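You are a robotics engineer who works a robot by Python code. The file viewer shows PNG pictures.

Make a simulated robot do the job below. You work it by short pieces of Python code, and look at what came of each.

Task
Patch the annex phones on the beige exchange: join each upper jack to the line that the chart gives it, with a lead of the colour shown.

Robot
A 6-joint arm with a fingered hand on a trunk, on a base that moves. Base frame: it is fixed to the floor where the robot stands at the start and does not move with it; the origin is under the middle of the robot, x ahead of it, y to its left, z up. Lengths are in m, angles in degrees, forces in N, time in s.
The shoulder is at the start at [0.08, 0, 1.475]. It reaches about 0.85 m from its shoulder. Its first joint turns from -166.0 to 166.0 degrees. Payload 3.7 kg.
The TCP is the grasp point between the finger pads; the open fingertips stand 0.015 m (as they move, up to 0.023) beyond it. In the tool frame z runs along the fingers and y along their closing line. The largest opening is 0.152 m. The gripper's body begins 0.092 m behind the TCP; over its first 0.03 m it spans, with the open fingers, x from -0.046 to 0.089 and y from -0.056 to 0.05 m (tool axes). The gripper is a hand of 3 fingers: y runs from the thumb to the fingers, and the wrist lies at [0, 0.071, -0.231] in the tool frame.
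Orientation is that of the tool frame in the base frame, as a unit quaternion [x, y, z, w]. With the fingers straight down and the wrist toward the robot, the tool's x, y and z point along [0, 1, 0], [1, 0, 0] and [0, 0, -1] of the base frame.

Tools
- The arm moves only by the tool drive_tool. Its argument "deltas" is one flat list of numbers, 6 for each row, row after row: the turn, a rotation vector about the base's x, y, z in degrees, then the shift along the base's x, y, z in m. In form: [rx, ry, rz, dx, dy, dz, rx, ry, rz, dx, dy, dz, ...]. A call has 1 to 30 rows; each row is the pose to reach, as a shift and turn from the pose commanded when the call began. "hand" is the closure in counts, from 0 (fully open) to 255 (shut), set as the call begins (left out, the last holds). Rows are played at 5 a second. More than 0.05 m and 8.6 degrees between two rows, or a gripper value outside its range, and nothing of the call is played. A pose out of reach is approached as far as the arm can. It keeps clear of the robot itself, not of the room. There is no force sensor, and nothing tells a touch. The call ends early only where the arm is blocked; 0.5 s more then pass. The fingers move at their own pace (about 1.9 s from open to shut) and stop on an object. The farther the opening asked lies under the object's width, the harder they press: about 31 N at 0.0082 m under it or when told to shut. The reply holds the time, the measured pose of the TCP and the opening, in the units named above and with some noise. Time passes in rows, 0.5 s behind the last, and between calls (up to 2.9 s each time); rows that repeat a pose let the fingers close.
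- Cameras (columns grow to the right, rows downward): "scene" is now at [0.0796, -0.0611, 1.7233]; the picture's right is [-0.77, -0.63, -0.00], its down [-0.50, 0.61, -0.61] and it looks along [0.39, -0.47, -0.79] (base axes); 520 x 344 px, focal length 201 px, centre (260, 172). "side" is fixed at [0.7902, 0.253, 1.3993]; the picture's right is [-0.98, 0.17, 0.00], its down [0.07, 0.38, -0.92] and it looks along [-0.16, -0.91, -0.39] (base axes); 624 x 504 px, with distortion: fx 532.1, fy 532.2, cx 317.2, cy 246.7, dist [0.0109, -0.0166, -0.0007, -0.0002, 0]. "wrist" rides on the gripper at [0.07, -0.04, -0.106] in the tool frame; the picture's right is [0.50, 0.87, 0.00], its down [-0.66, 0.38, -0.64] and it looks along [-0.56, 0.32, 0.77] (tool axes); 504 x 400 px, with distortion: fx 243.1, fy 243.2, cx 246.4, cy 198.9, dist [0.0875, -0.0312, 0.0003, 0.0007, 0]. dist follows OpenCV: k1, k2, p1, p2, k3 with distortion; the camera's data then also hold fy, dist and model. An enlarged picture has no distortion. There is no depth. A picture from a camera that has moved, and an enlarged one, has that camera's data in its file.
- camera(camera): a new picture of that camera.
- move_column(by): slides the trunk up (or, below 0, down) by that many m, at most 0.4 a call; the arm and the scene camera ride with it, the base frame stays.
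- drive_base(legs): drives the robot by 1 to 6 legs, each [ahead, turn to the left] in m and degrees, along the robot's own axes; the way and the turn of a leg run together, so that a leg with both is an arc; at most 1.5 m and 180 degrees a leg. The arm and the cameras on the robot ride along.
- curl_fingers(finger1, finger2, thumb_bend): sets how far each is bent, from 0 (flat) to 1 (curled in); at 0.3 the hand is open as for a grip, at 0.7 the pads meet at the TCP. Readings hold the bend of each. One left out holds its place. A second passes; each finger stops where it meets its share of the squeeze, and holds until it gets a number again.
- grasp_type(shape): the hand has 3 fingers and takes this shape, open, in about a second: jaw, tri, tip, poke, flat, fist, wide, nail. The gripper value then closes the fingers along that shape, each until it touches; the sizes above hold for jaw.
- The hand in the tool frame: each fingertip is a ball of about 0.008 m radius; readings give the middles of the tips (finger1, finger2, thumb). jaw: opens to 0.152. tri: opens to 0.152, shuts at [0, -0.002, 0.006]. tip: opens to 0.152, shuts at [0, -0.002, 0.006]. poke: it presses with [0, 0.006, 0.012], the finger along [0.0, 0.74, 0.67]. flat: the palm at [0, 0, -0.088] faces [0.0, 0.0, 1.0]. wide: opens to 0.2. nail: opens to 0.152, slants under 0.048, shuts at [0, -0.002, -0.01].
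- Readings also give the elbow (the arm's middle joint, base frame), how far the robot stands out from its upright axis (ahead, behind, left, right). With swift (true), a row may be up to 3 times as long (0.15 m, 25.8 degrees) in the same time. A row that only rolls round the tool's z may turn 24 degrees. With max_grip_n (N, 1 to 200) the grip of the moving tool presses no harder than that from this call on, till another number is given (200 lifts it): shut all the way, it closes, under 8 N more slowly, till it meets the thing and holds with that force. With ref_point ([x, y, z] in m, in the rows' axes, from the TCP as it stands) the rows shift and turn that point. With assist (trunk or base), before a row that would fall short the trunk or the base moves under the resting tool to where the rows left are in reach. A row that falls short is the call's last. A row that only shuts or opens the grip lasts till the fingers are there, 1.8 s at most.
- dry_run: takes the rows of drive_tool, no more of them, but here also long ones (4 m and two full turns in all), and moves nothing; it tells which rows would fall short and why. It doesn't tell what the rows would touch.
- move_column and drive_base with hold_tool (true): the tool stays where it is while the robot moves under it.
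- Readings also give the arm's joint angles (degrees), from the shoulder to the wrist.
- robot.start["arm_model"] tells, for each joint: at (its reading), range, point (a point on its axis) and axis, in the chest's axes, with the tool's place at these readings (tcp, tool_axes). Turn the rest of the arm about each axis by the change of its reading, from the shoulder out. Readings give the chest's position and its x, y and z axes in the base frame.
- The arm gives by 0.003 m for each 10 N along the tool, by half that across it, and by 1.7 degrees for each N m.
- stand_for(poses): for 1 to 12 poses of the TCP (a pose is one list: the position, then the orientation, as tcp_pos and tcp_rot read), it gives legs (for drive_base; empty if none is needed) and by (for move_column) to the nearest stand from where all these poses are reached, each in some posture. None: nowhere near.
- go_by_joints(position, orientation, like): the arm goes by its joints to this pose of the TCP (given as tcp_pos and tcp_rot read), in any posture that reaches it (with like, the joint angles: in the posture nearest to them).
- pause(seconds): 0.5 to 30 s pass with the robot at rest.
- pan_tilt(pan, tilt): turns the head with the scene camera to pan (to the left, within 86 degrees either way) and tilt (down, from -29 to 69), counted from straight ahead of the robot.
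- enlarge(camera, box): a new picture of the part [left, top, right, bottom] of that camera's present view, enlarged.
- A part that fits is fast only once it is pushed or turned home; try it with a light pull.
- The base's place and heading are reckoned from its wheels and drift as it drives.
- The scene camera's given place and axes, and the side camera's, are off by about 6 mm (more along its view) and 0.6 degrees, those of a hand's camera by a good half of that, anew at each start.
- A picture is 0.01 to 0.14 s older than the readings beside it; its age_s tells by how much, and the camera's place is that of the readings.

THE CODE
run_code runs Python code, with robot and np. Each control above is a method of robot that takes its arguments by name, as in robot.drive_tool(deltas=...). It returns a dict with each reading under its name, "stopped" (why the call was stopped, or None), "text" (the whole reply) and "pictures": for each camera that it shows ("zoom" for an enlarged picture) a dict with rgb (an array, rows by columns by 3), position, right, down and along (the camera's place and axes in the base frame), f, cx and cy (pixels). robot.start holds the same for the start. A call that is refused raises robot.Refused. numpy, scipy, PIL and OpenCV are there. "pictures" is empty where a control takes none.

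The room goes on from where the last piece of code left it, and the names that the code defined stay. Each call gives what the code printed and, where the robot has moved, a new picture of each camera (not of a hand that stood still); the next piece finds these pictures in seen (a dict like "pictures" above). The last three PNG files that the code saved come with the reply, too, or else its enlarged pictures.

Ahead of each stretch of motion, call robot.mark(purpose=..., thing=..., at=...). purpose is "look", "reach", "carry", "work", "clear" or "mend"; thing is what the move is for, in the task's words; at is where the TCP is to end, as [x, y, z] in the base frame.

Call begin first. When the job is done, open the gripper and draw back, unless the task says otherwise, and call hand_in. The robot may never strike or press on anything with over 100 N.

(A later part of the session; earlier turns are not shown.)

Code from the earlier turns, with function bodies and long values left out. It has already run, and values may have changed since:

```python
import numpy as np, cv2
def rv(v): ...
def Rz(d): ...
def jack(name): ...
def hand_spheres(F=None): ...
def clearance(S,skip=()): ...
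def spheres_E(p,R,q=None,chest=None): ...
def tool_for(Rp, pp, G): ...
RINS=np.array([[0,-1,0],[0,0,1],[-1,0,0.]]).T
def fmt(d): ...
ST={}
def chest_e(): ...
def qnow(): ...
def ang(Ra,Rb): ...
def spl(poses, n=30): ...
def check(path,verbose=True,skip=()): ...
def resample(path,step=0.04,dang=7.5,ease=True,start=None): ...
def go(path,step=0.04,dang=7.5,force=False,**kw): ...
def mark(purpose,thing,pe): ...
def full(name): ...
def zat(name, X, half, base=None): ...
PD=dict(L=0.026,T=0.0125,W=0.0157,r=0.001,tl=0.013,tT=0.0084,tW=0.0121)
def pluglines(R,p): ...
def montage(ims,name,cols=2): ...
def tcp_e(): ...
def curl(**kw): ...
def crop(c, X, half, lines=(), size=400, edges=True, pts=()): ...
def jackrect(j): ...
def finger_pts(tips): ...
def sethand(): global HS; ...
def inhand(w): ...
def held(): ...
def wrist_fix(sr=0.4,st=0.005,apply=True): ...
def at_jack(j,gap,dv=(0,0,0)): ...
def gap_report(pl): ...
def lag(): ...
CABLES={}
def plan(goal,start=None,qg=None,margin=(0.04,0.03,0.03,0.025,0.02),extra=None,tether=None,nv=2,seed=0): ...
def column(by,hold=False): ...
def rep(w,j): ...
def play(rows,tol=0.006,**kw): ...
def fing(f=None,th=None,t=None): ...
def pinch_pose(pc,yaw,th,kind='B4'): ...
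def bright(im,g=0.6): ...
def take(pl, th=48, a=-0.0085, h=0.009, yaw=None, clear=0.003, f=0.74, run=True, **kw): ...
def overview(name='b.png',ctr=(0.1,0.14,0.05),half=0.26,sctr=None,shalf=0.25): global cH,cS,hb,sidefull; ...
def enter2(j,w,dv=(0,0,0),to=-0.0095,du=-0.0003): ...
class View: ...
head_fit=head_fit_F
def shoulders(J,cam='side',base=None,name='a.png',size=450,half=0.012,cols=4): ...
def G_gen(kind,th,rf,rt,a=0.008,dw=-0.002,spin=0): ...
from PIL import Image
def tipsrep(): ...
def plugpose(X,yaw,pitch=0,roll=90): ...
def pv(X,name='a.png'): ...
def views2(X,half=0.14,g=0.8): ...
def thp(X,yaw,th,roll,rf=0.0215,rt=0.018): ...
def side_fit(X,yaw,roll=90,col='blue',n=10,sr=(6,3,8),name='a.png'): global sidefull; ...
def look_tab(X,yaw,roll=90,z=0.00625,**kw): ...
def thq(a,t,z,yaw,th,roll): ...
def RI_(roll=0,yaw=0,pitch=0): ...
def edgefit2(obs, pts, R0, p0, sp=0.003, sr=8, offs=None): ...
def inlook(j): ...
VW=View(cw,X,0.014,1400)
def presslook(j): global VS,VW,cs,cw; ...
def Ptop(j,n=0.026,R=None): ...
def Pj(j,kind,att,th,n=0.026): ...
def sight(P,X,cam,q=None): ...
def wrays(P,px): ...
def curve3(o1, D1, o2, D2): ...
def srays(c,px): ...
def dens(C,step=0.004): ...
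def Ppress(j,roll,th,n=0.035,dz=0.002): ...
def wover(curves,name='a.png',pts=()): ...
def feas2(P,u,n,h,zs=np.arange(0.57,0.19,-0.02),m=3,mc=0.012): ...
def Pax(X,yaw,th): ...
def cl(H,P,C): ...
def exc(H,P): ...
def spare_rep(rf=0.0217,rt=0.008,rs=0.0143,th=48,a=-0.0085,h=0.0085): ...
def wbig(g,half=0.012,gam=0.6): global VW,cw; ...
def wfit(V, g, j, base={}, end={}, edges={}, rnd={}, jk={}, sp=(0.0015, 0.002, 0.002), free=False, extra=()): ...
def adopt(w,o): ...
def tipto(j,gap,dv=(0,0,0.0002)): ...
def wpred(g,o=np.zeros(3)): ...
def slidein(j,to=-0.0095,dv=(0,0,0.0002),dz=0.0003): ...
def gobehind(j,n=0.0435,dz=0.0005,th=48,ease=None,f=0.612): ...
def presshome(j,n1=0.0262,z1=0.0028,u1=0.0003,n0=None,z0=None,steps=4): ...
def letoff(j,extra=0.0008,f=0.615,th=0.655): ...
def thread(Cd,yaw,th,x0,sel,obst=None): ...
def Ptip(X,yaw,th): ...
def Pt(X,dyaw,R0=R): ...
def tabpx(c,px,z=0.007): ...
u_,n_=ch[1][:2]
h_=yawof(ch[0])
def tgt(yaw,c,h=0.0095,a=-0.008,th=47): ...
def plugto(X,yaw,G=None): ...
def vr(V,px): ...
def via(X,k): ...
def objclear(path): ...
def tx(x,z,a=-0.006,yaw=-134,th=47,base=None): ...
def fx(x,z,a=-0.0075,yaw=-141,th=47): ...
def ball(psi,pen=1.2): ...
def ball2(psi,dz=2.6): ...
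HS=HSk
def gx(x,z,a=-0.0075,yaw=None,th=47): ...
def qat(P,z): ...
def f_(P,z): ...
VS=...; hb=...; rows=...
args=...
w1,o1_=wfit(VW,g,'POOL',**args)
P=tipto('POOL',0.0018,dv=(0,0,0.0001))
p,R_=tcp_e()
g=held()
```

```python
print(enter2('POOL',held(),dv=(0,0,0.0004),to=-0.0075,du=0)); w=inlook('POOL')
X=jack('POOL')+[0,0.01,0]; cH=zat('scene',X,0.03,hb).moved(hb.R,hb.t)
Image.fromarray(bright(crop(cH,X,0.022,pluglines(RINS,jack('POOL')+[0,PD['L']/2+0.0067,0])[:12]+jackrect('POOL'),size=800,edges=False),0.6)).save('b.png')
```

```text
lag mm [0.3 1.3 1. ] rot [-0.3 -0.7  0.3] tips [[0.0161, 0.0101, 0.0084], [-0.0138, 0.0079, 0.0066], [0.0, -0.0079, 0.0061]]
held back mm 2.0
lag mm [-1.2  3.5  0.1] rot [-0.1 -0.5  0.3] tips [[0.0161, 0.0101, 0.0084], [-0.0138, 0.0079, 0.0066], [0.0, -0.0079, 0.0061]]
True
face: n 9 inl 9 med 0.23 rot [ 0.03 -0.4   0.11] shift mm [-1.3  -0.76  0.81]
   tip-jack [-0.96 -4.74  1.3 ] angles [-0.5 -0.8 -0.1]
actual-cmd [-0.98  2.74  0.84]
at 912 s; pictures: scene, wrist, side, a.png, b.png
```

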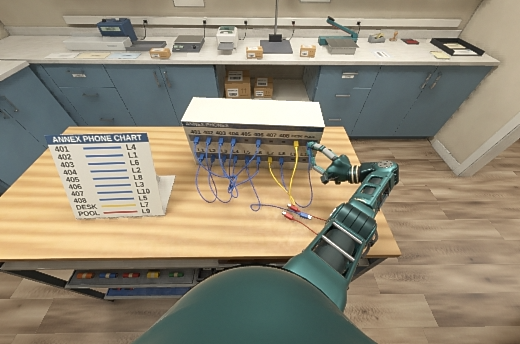

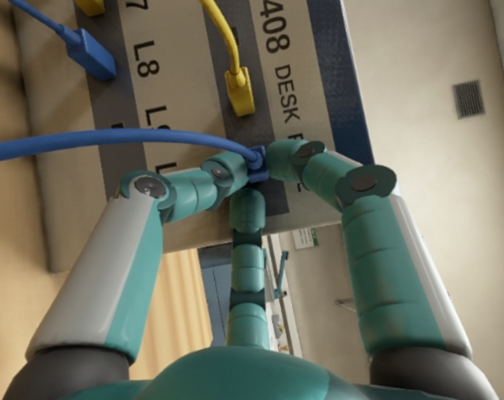

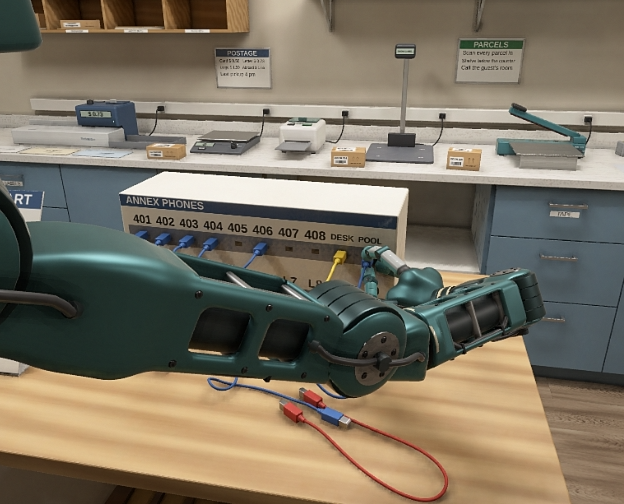

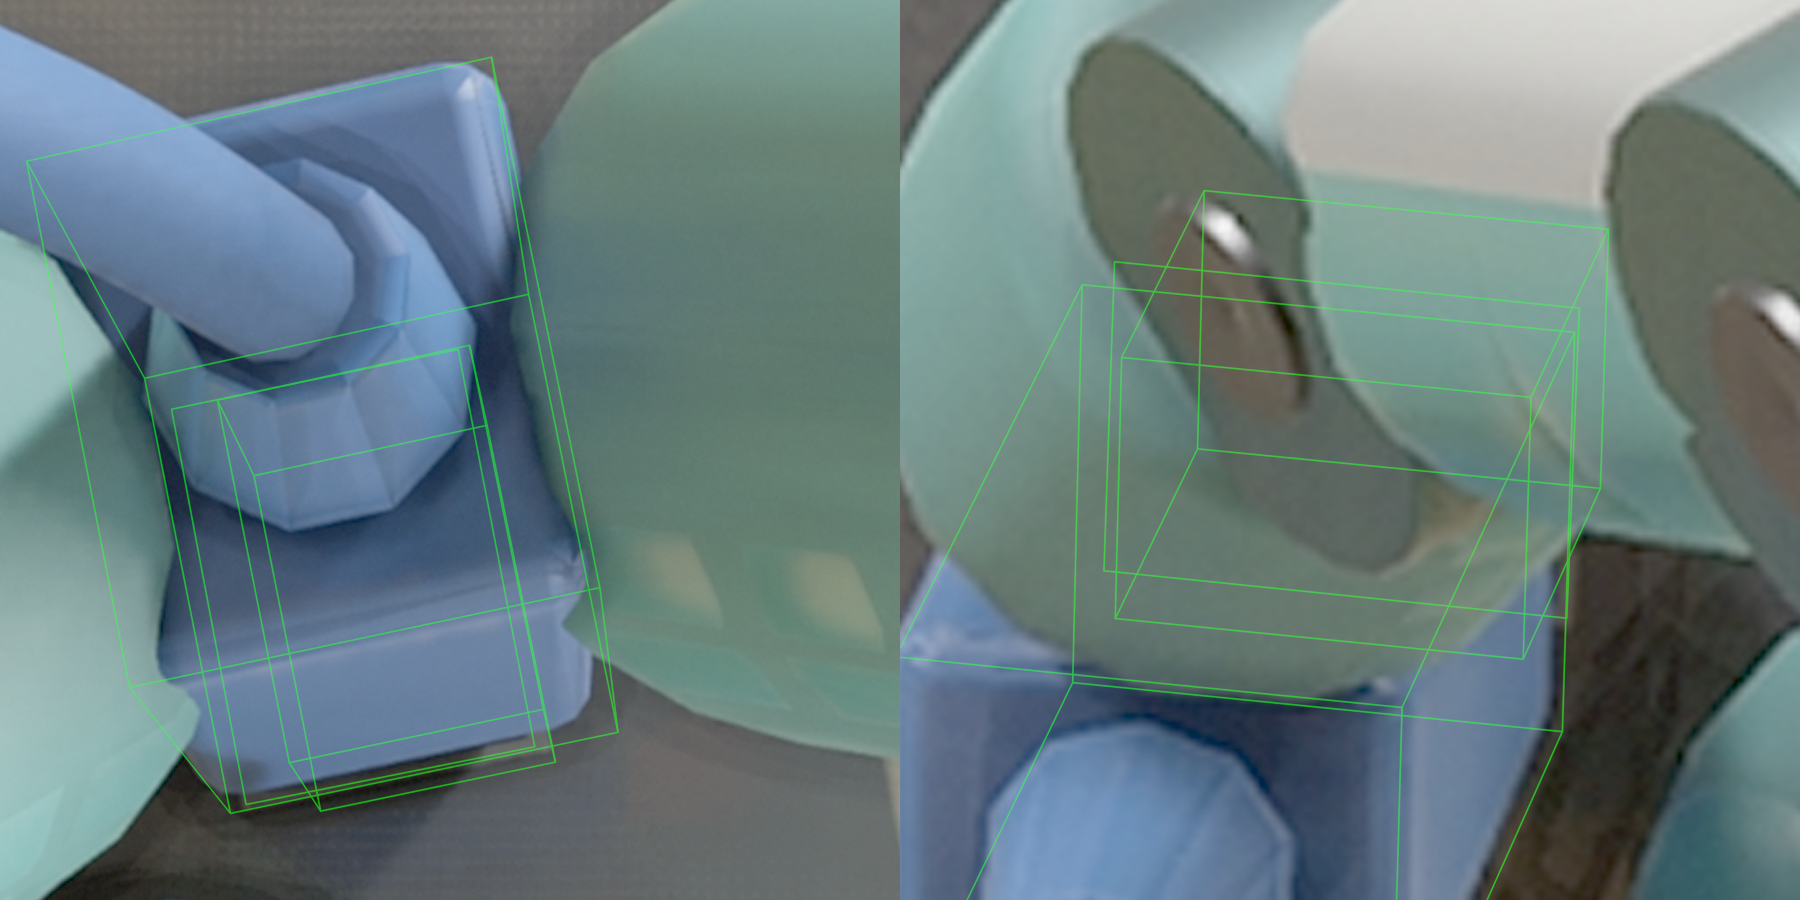

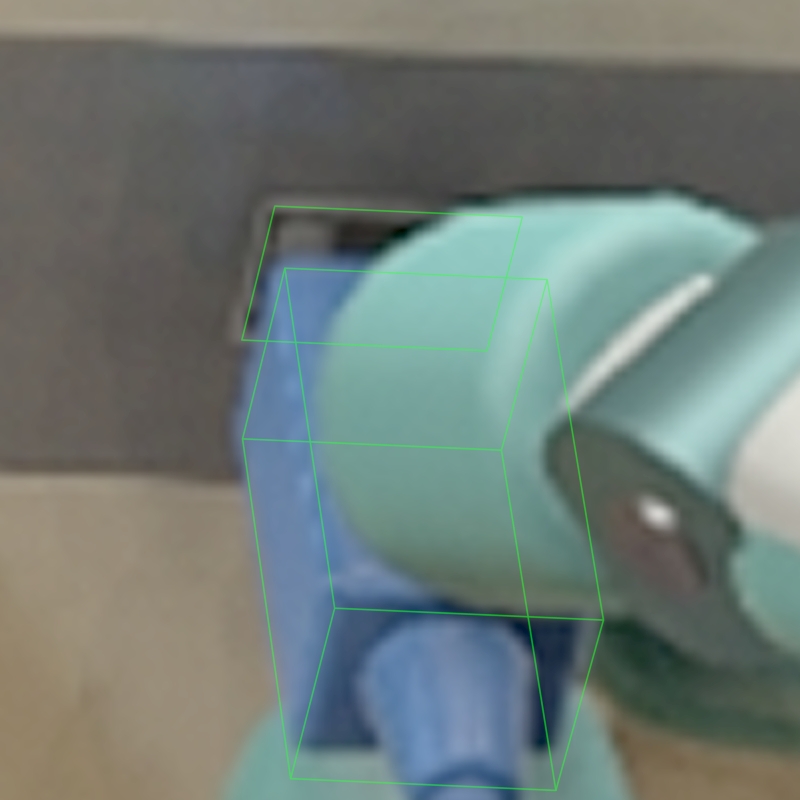

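```python
HSk=HS.copy(); HS=hand_spheres(finger_pts([[0.028,0.0165,0.0058],[-0.0138,0.0079,0.0066],[0,-0.0158,0.0057]]))
Gp=G_gen('B4',48,0.0195,0.0078,a=0,dw=0)
def Psw(phi,n,j='POOL',du=0,dz=0): return tool_for(rv([0,np.radians(-phi),0])@Rz(-90),jack(j)+[du,n,dz],Gp)
p,R_=tcp_e(); print([round(ang(Psw(f,0.04)[1],R_)) for f in (-90,0,90)])
for phi in (90,75,60,45,30,15,0):
    print(phi,[feas2(Psw(phi,n),u_,n_,h_,zs=np.arange(0.57,0.3,-0.01),m=2) for n in (0.028,0.045)],fmt(clearance(spheres_E(*Psw(phi,0.045)))),round(1e3*cl(HS[:-2],Psw(phi,0.045),CABLES['Y'])))
HS=HSk
```

```text
[178, 88, 2]
90 ['36-42(6)', '39-45(23)'] {'table': 97, 'exch': 23, 'chart': 510, 'plugs': 30} 37
75 ['39-49(6)', '42-52(23)'] {'table': 101, 'exch': 23, 'chart': 506, 'plugs': 29} 38
60 ['42-57(6)', '44-57(23)'] {'table': 107, 'exch': 23, 'chart': 497, 'plugs': 23} 32
45 ['44-57(6)', '46-57(23)'] {'table': 116, 'exch': 23, 'chart': 489, 'plugs': 18} 25
30 ['45-57(6)', '47-57(23)'] {'table': 126, 'exch': 23, 'chart': 480, 'plugs': 13} 19
15 ['45-57(6)', '46-57(23)'] {'table': 133, 'exch': 23, 'chart': 468, 'plugs': 11} 13
0 ['42-57(6)', '44-57(23)'] {'table': 140, 'exch': 23, 'chart': 460, 'plugs': 11} 5
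at 912 s; pictures: none, as the robot has not moved
```

```python
p,R_=tcp_e(); mark('clear','blue lead for 405-L8: let its plug rest in the free jack',p+[-0.03,0.008,0.14])
play([(p+[-0.0005,0.0018,0.0004],R_)],tol=0.012); curl(finger1=0.59,thumb_bend=0.66); sethand(); wrist_fix(sr=0.3,st=0.004)
p,R_=tcp_e(); rows=[(p+x,R_) for x in ((-0.006,0.003,0.0005),(-0.016,0.006,0.001),(-0.028,0.008,0.003))]
ok,_=check(rows)
if ok:
    play(rows); column(0.545-chest_e()[1][2]); lag(); print(chest_e()[1],qnow().round())
    b,fh=head_fit(); hb=b.moved(*fh); sidefull=full('side')
    X=jack('POOL')+[0,0.02,0]; L=pluglines(RINS,jack('POOL')+[0,PD['L']/2+0.006,0])[:12]; cs=zat('side',X,0.03,sidefull); cH=zat('scene',X,0.03,hb).moved(hb.R,hb.t)
    montage([bright(crop(cs,X,0.025,L,size=800,edges=False),0.6),bright(crop(cH,X,0.025,L,size=800,edges=False),0.6)],'a.png')
```

```text
face: n 9 inl 9 med 0.09 rot [ 0.08 -0.34  0.1 ] shift mm [-0.81 -0.68  0.46]
out of reach [0.0025 0.0379 0.1502]
LIMIT qmin [  44.   55.   28.   60. -109.  -56.] qmax [  45.   58.   33.   61. -109.  -53.] end [  45.   58.   28.   60. -109.  -56.] jump 5.1 {'table': 98, 'exch': 9, 'chart': 515, 'plugs': 36}
at 913 s; pictures: scene, wrist, side, 4134_zoom.png, 4135_zoom.png, 4136_zoom.png
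```

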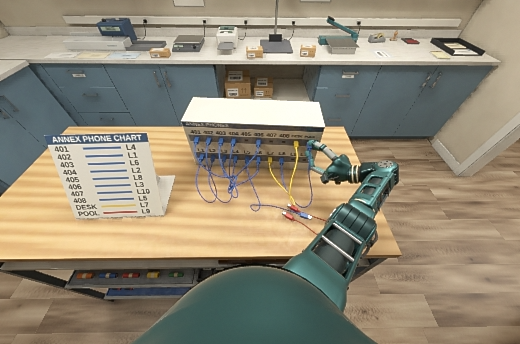

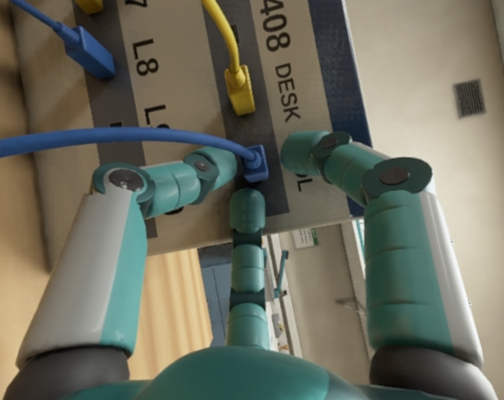

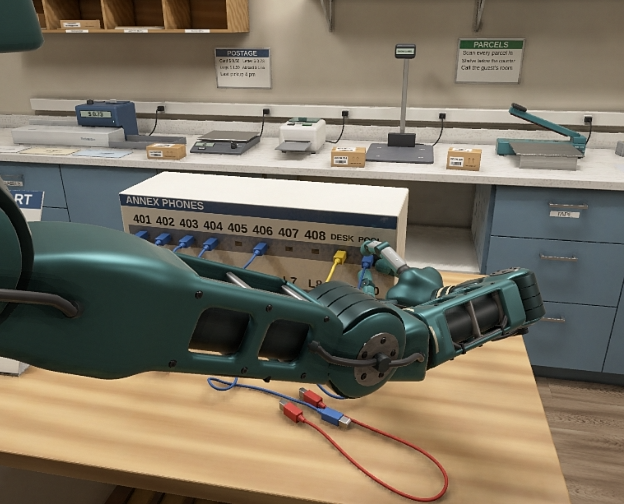

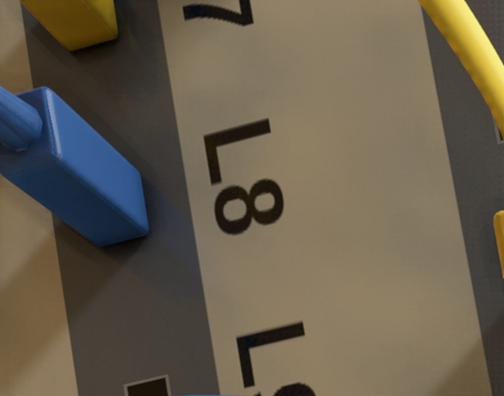

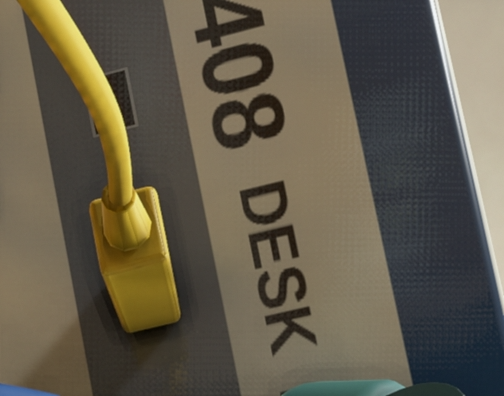

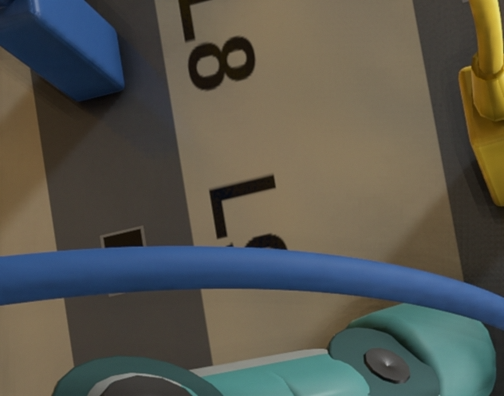

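```python
rows=[(p+x,R_) for x in ((-0.006,0.004,0.0005),(-0.016,0.010,0.001),(-0.026,0.017,0.003))]
ok,_=check(rows)
if ok:
    play(rows); column(0.545-chest_e()[1][2]); lag(); print(chest_e()[1],qnow().round())
    b,fh=head_fit(); hb=b.moved(*fh); sidefull=full('side')
    X=jack('POOL')+[0,0.02,0]; L=pluglines(RINS,jack('POOL')+[0,PD['L']/2+0.006,0])[:12]; cs=zat('side',X,0.03,sidefull); cH=zat('scene',X,0.03,hb).moved(hb.R,hb.t)
    montage([bright(crop(cs,X,0.025,L,size=800,edges=False),0.6),bright(crop(cH,X,0.025,L,size=800,edges=False),0.6)],'a.png')
```

```text
ok qmin [  44.   55.   31.   60. -111.  -56.] qmax [  46.   57.   34.   61. -110.  -53.] end [  46.   57.   31.   60. -111.  -56.] jump 2.1 {'table': 98, 'exch': 10, 'chart': 514, 'plugs': 36}
lag mm [-1.2  0.8 -1.7] rot [-0.1 -0.1 -0.1] tips [[0.0247, 0.0139, 0.0067], [-0.0138, 0.0079, 0.0066], [0.0, -0.017, 0.0059]]
[0.193  0.675  0.5446] [  46.   56.   32.   61. -111.  -55.]
face: n 74 inl 74 med 0.2 rot [-0.07 -0.08  0.15] shift mm [-1.96  5.41  0.77]
at 917 s; pictures: scene, wrist, side, a.png
```

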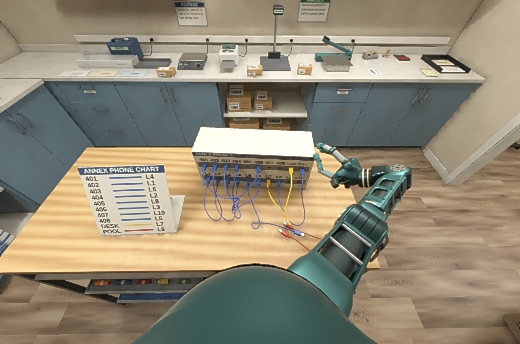

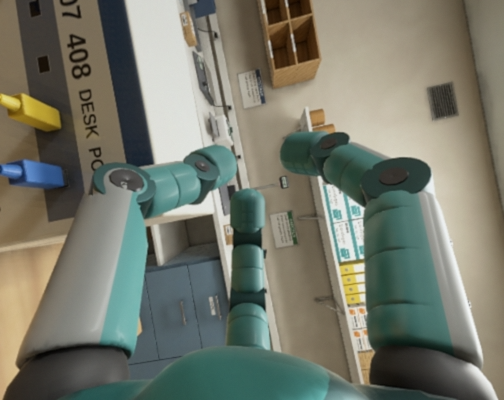

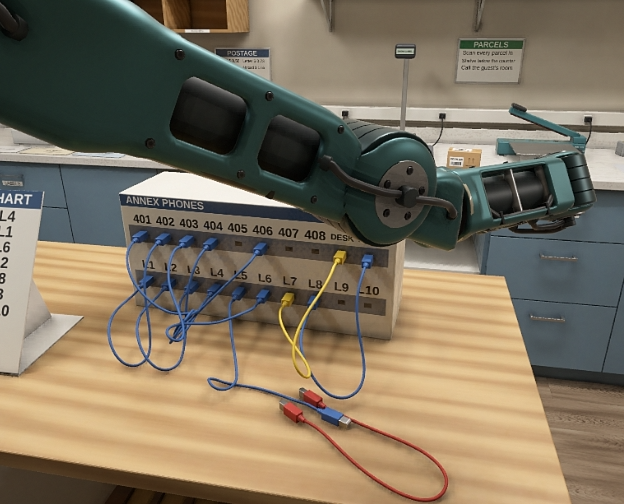

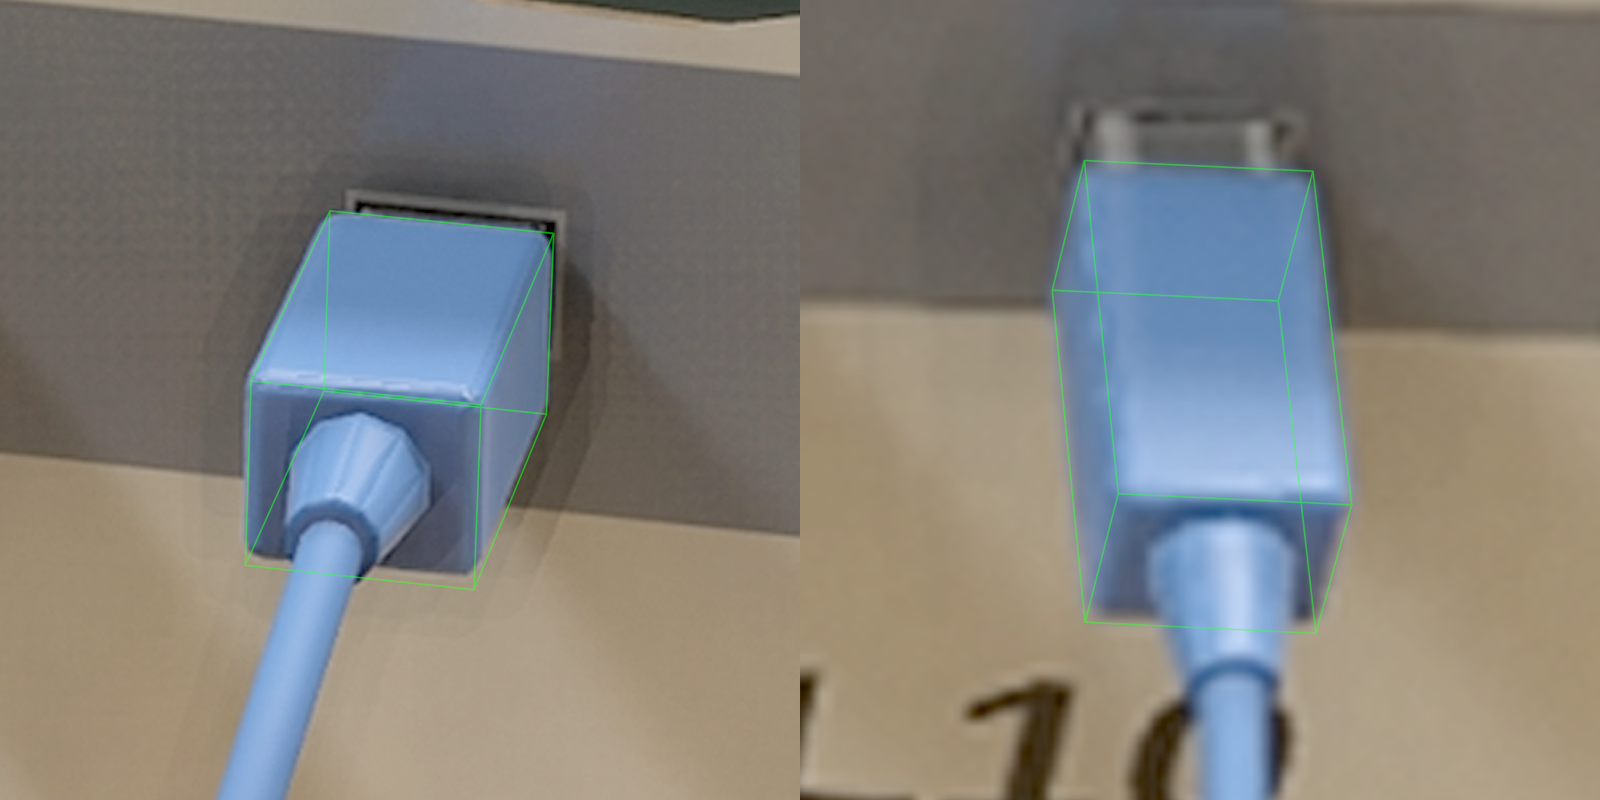

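```python
shoulders(['L5','L6','L7','L8','406','DESK','404','403'],name='b.png',base=sidefull,size=380)
overview('a.png',ctr=(0.17,0.12,0.07),half=0.2,shalf=0.2)
plP=(RINS,jack('POOL')+[0,PD['L']/2+0.006,0])
Ph=pinch_pose(plP[1]+[0.002,0.013,0.026],-92,48)
path=plan(Ph); print(check(path))
```

```text
face: n 74 inl 74 med 0.2 rot [-0.07 -0.08  0.15] shift mm [-1.96  5.41  0.77]
plan len 0.16 clear(table,exch,chart,plugs,cables) [166.  11. 423.  15.  26.] mid [172.  30. 454.  48.  54.] tcp lo [-0.01  0.03  0.19] hi [0.04 0.07 0.3 ]
ok qmin [  19.   30.   33.  -20. -111.  -58.] qmax [ 46.  56.  97.  60. -99. -55.] end [ 19.  30.  93. -20. -99. -57.] jump 1.6 {'table': 165, 'exch': 11, 'chart': 423, 'plugs': 15}
(np.True_, {'table': np.float64(0.16532197974737123), 'exch': np.float64(0.010847886939840908), 'chart': np.float64(0.42269694692109444), 'plugs': np.float64(0.014960774933629035)})
at 917 s; pictures: b.png, a.png
```

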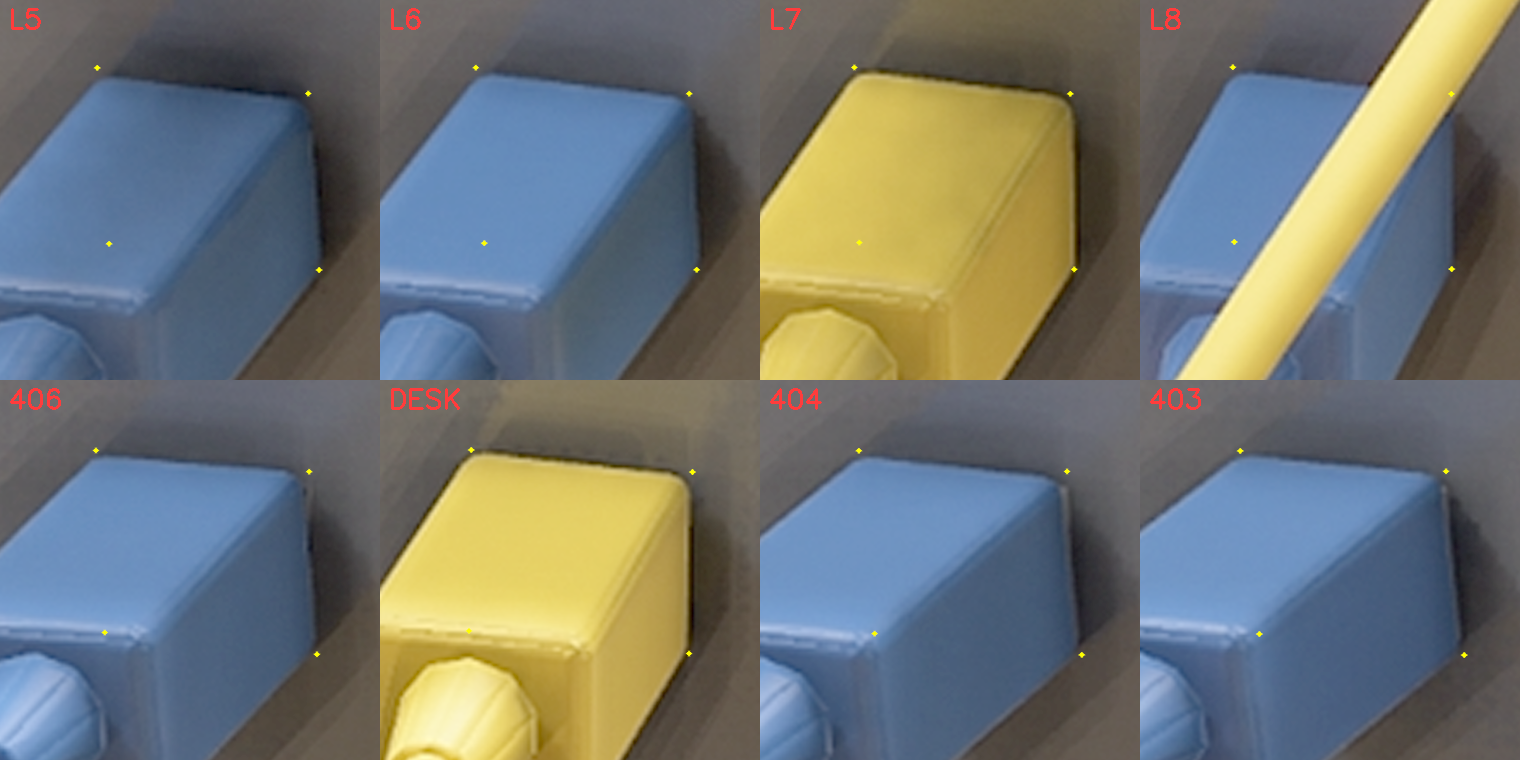

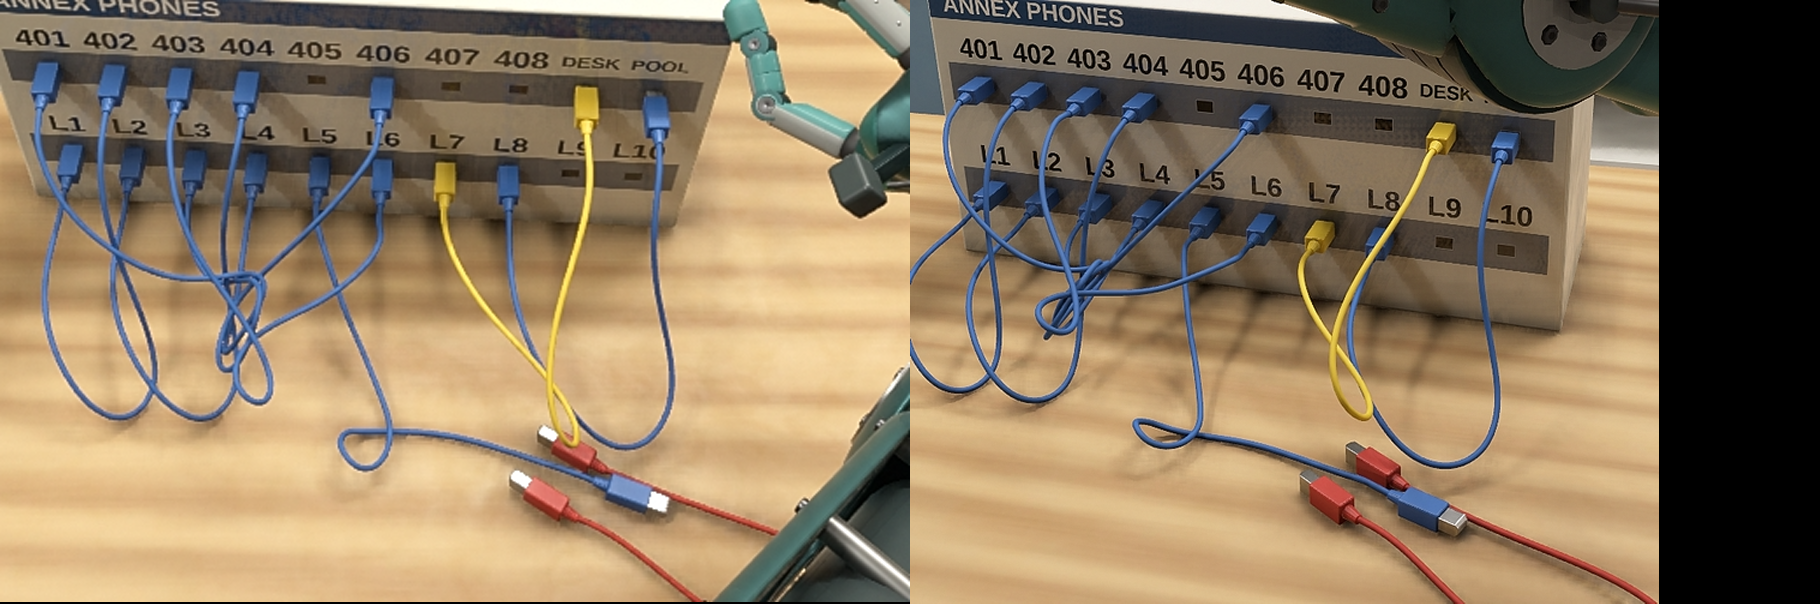

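```python
mark('reach','blue lead for 405-L8: its resting plug, from above',Ph[0]+[0,-0.005,-0.025])
go(path,step=0.03); curl(finger1=0.585,finger2=0.668,thumb_bend=0.70); sethand(); lag(); wrist_fix()
cw=zat('wrist',plP[1],0.03); Image.fromarray(bright(crop(cw,plP[1],0.025,pluglines(*plP),size=900,edges=False),0.6)).save('a.png')
gap_report(plP)
```

```text
ok qmin [  19.   30.   33.  -20. -111.  -58.] qmax [ 46.  56.  97.  60. -99. -55.] end [ 19.  30.  93. -20. -99. -57.] jump 1.6 {'table': 165, 'exch': 11, 'chart': 423, 'plugs': 15}
lag mm [-0.4  0.2  1.3] rot [ 0.  -0.3  0.2] tips [[0.0272, 0.0148, 0.0062], [-0.0138, 0.0079, 0.0066], [-0.0002, -0.0079, 0.0053]]
face: n 7 inl 7 med 0.24 rot [-0.09 -0.28  0.16] shift mm [-1.14  1.1   0.25]
balls (a,t,height) mm  left [-17.3  24.3  31.1] right [-15.1 -11.1  33.2] tucked [-0.2 -9.6 47.9]
at 921 s; pictures: scene, wrist, side, a.png
```

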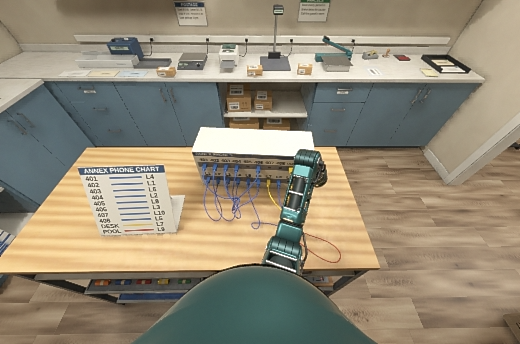

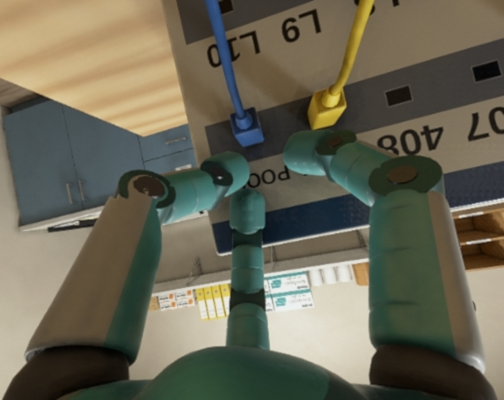

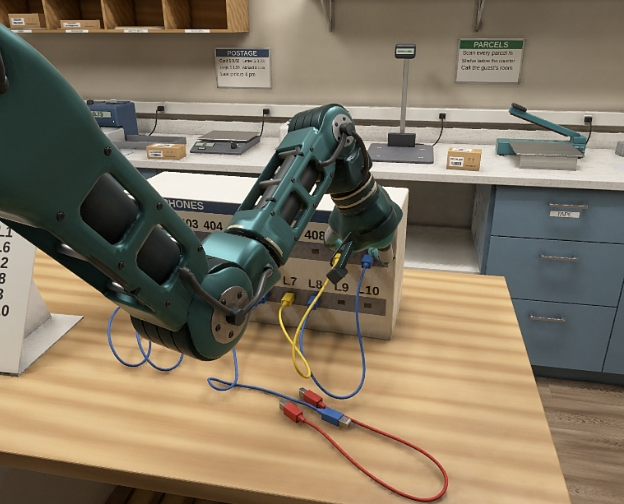

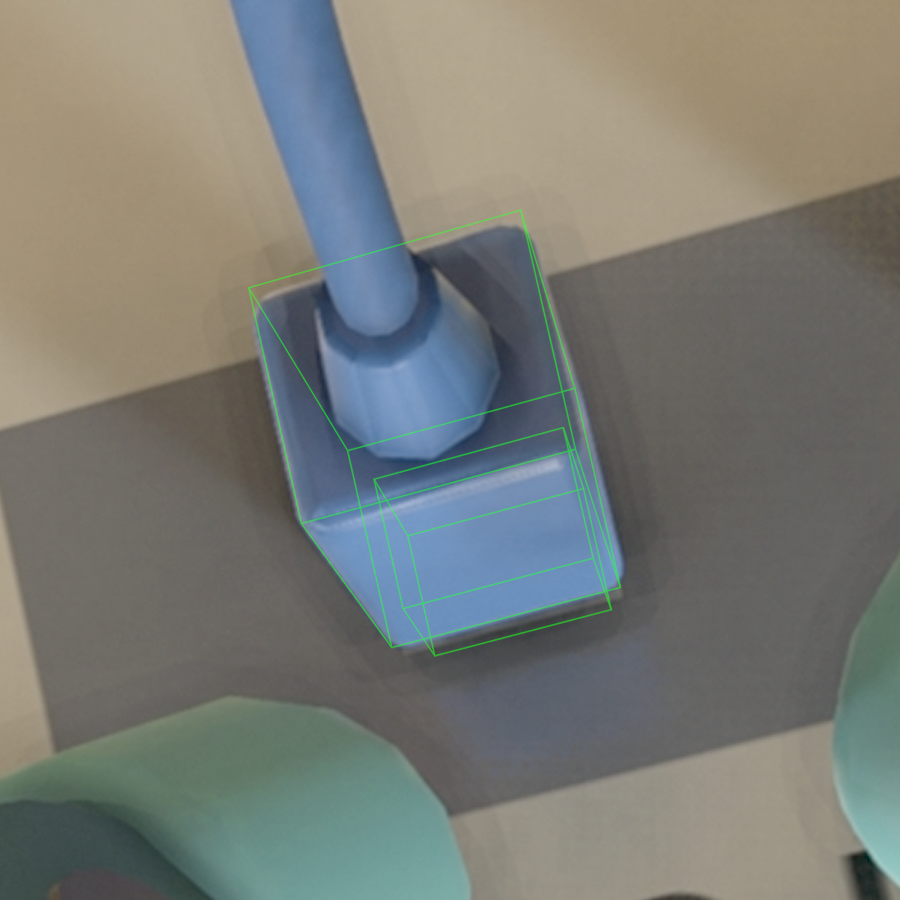

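```python
rows=take(plP,th=48,a=-0.0078,h=0.0074,yaw=-93,run=False); play(rows); lag(); gap_report(plP)
fing(f=0.74,th=0.70); tipsrep(); wrist_fix(sr=0.3,st=0.003); inhand(plP); g=held(); gap_report(plP); wbig(g,half=0.014)
```

```text
ok qmin [ 19.  29.  88. -20. -98. -56.] qmax [ 19.  30.  91. -20. -94. -54.] end [ 19.  29.  88. -20. -94. -54.] jump 2.4 {'table': 144, 'exch': 5, 'chart': 421, 'plugs': -2}
lag mm [ 0.1 -0.  -1.6] rot [0.  0.2 0.2] tips [[0.0272, 0.0148, 0.0062], [-0.0138, 0.0079, 0.0066], [-0.0002, -0.0079, 0.0053]]
balls (a,t,height) mm  left [-9.6 20.5  5.8] right [ -8.1 -15.    8.1] tucked [  6.8 -13.7  22.8]
[0.63, 0.66, 0.7] [[18.6, 9.8, 8.1], [-13.8, 7.9, 6.6], [-0.1, -8.8, 6.5]] apart 26.4
face: n 9 inl 9 med 0.23 rot [-0.01  0.2   0.04] shift mm [ 0.62  0.33 -0.96]
balls (a,t,height) mm  left [-6.9 11.5  5.3] right [ -8.  -14.9   5.9] tucked [  6.5 -13.   21.9]
at 924 s; pictures: scene, wrist, side, a.png
```

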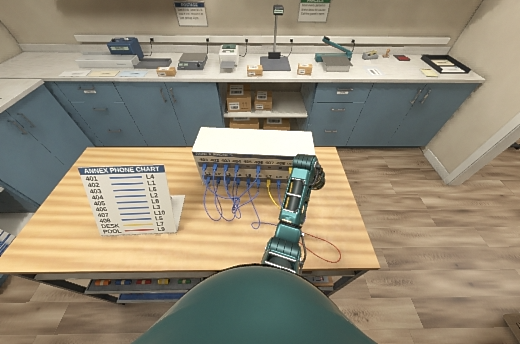

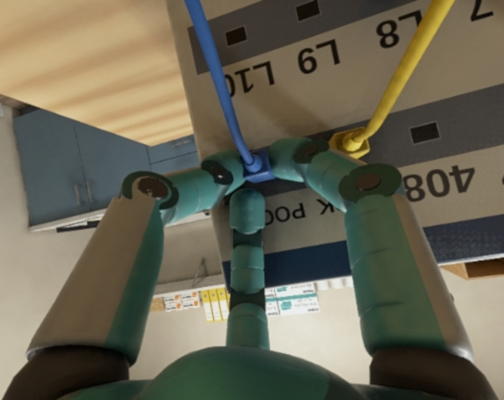

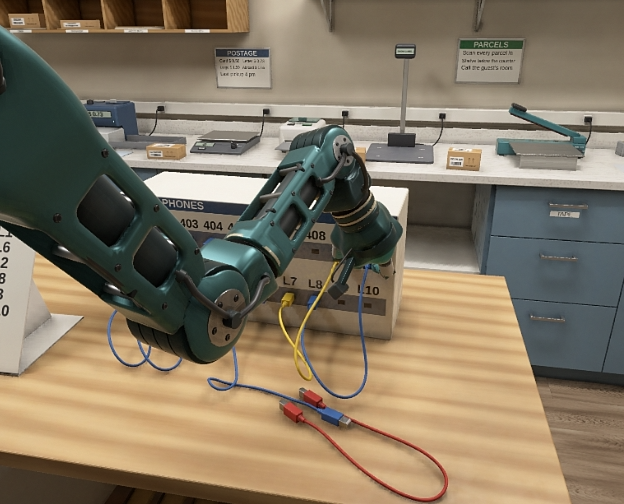

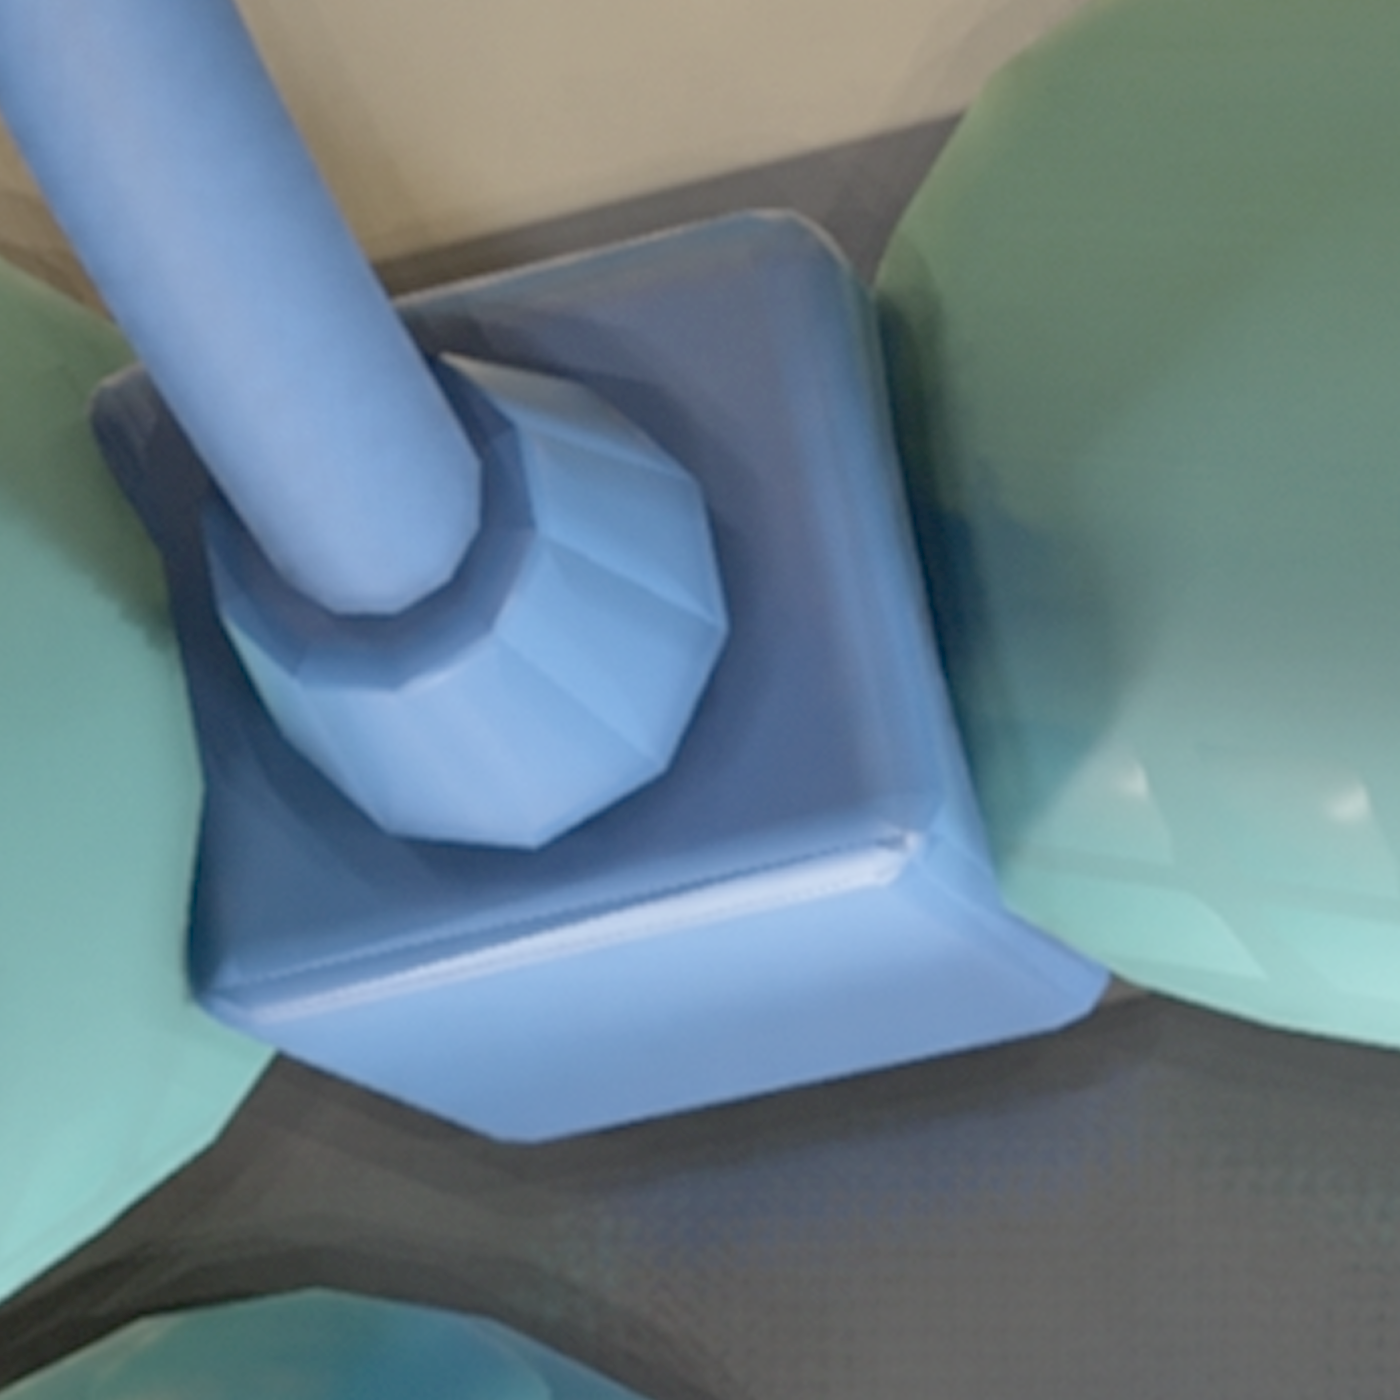

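```python
p,R_=tcp_e(); mark('carry','blue lead for 405-L8: plug to jack 405',at_jack('405',0.008)[0])
play([(p+[0.0017,0.0005,0],R_),(p+[0.0018,0.004,0],R_),(p+[0.0018,0.008,0],R_),(p+[0.0018,0.013,0],R_),(p+[0.0018,0.018,0.0005],R_)],tol=0.012); lag(); tipsrep()
wrist_fix(); g=held(); g=(g[0],g[1]+[-0.0015,0,0]); wbig(g,half=0.014)
```

```text
lag mm [-0.7 -1.9 -0.2] rot [-0.  -0.1 -0.2] tips [[0.0178, 0.0108, 0.0085], [-0.0138, 0.0079, 0.0066], [0.0004, -0.0085, 0.0064]]
[0.62, 0.66, 0.7] [[17.8, 10.8, 8.5], [-13.8, 7.9, 6.6], [0.4, -8.5, 6.4]] apart 26.1
face: n 10 inl 10 med 0.25 rot [-0.02  0.01 -0.1 ] shift mm [-0.12 -1.35 -1.36]
at 925 s; pictures: scene, wrist, side, a.png
```

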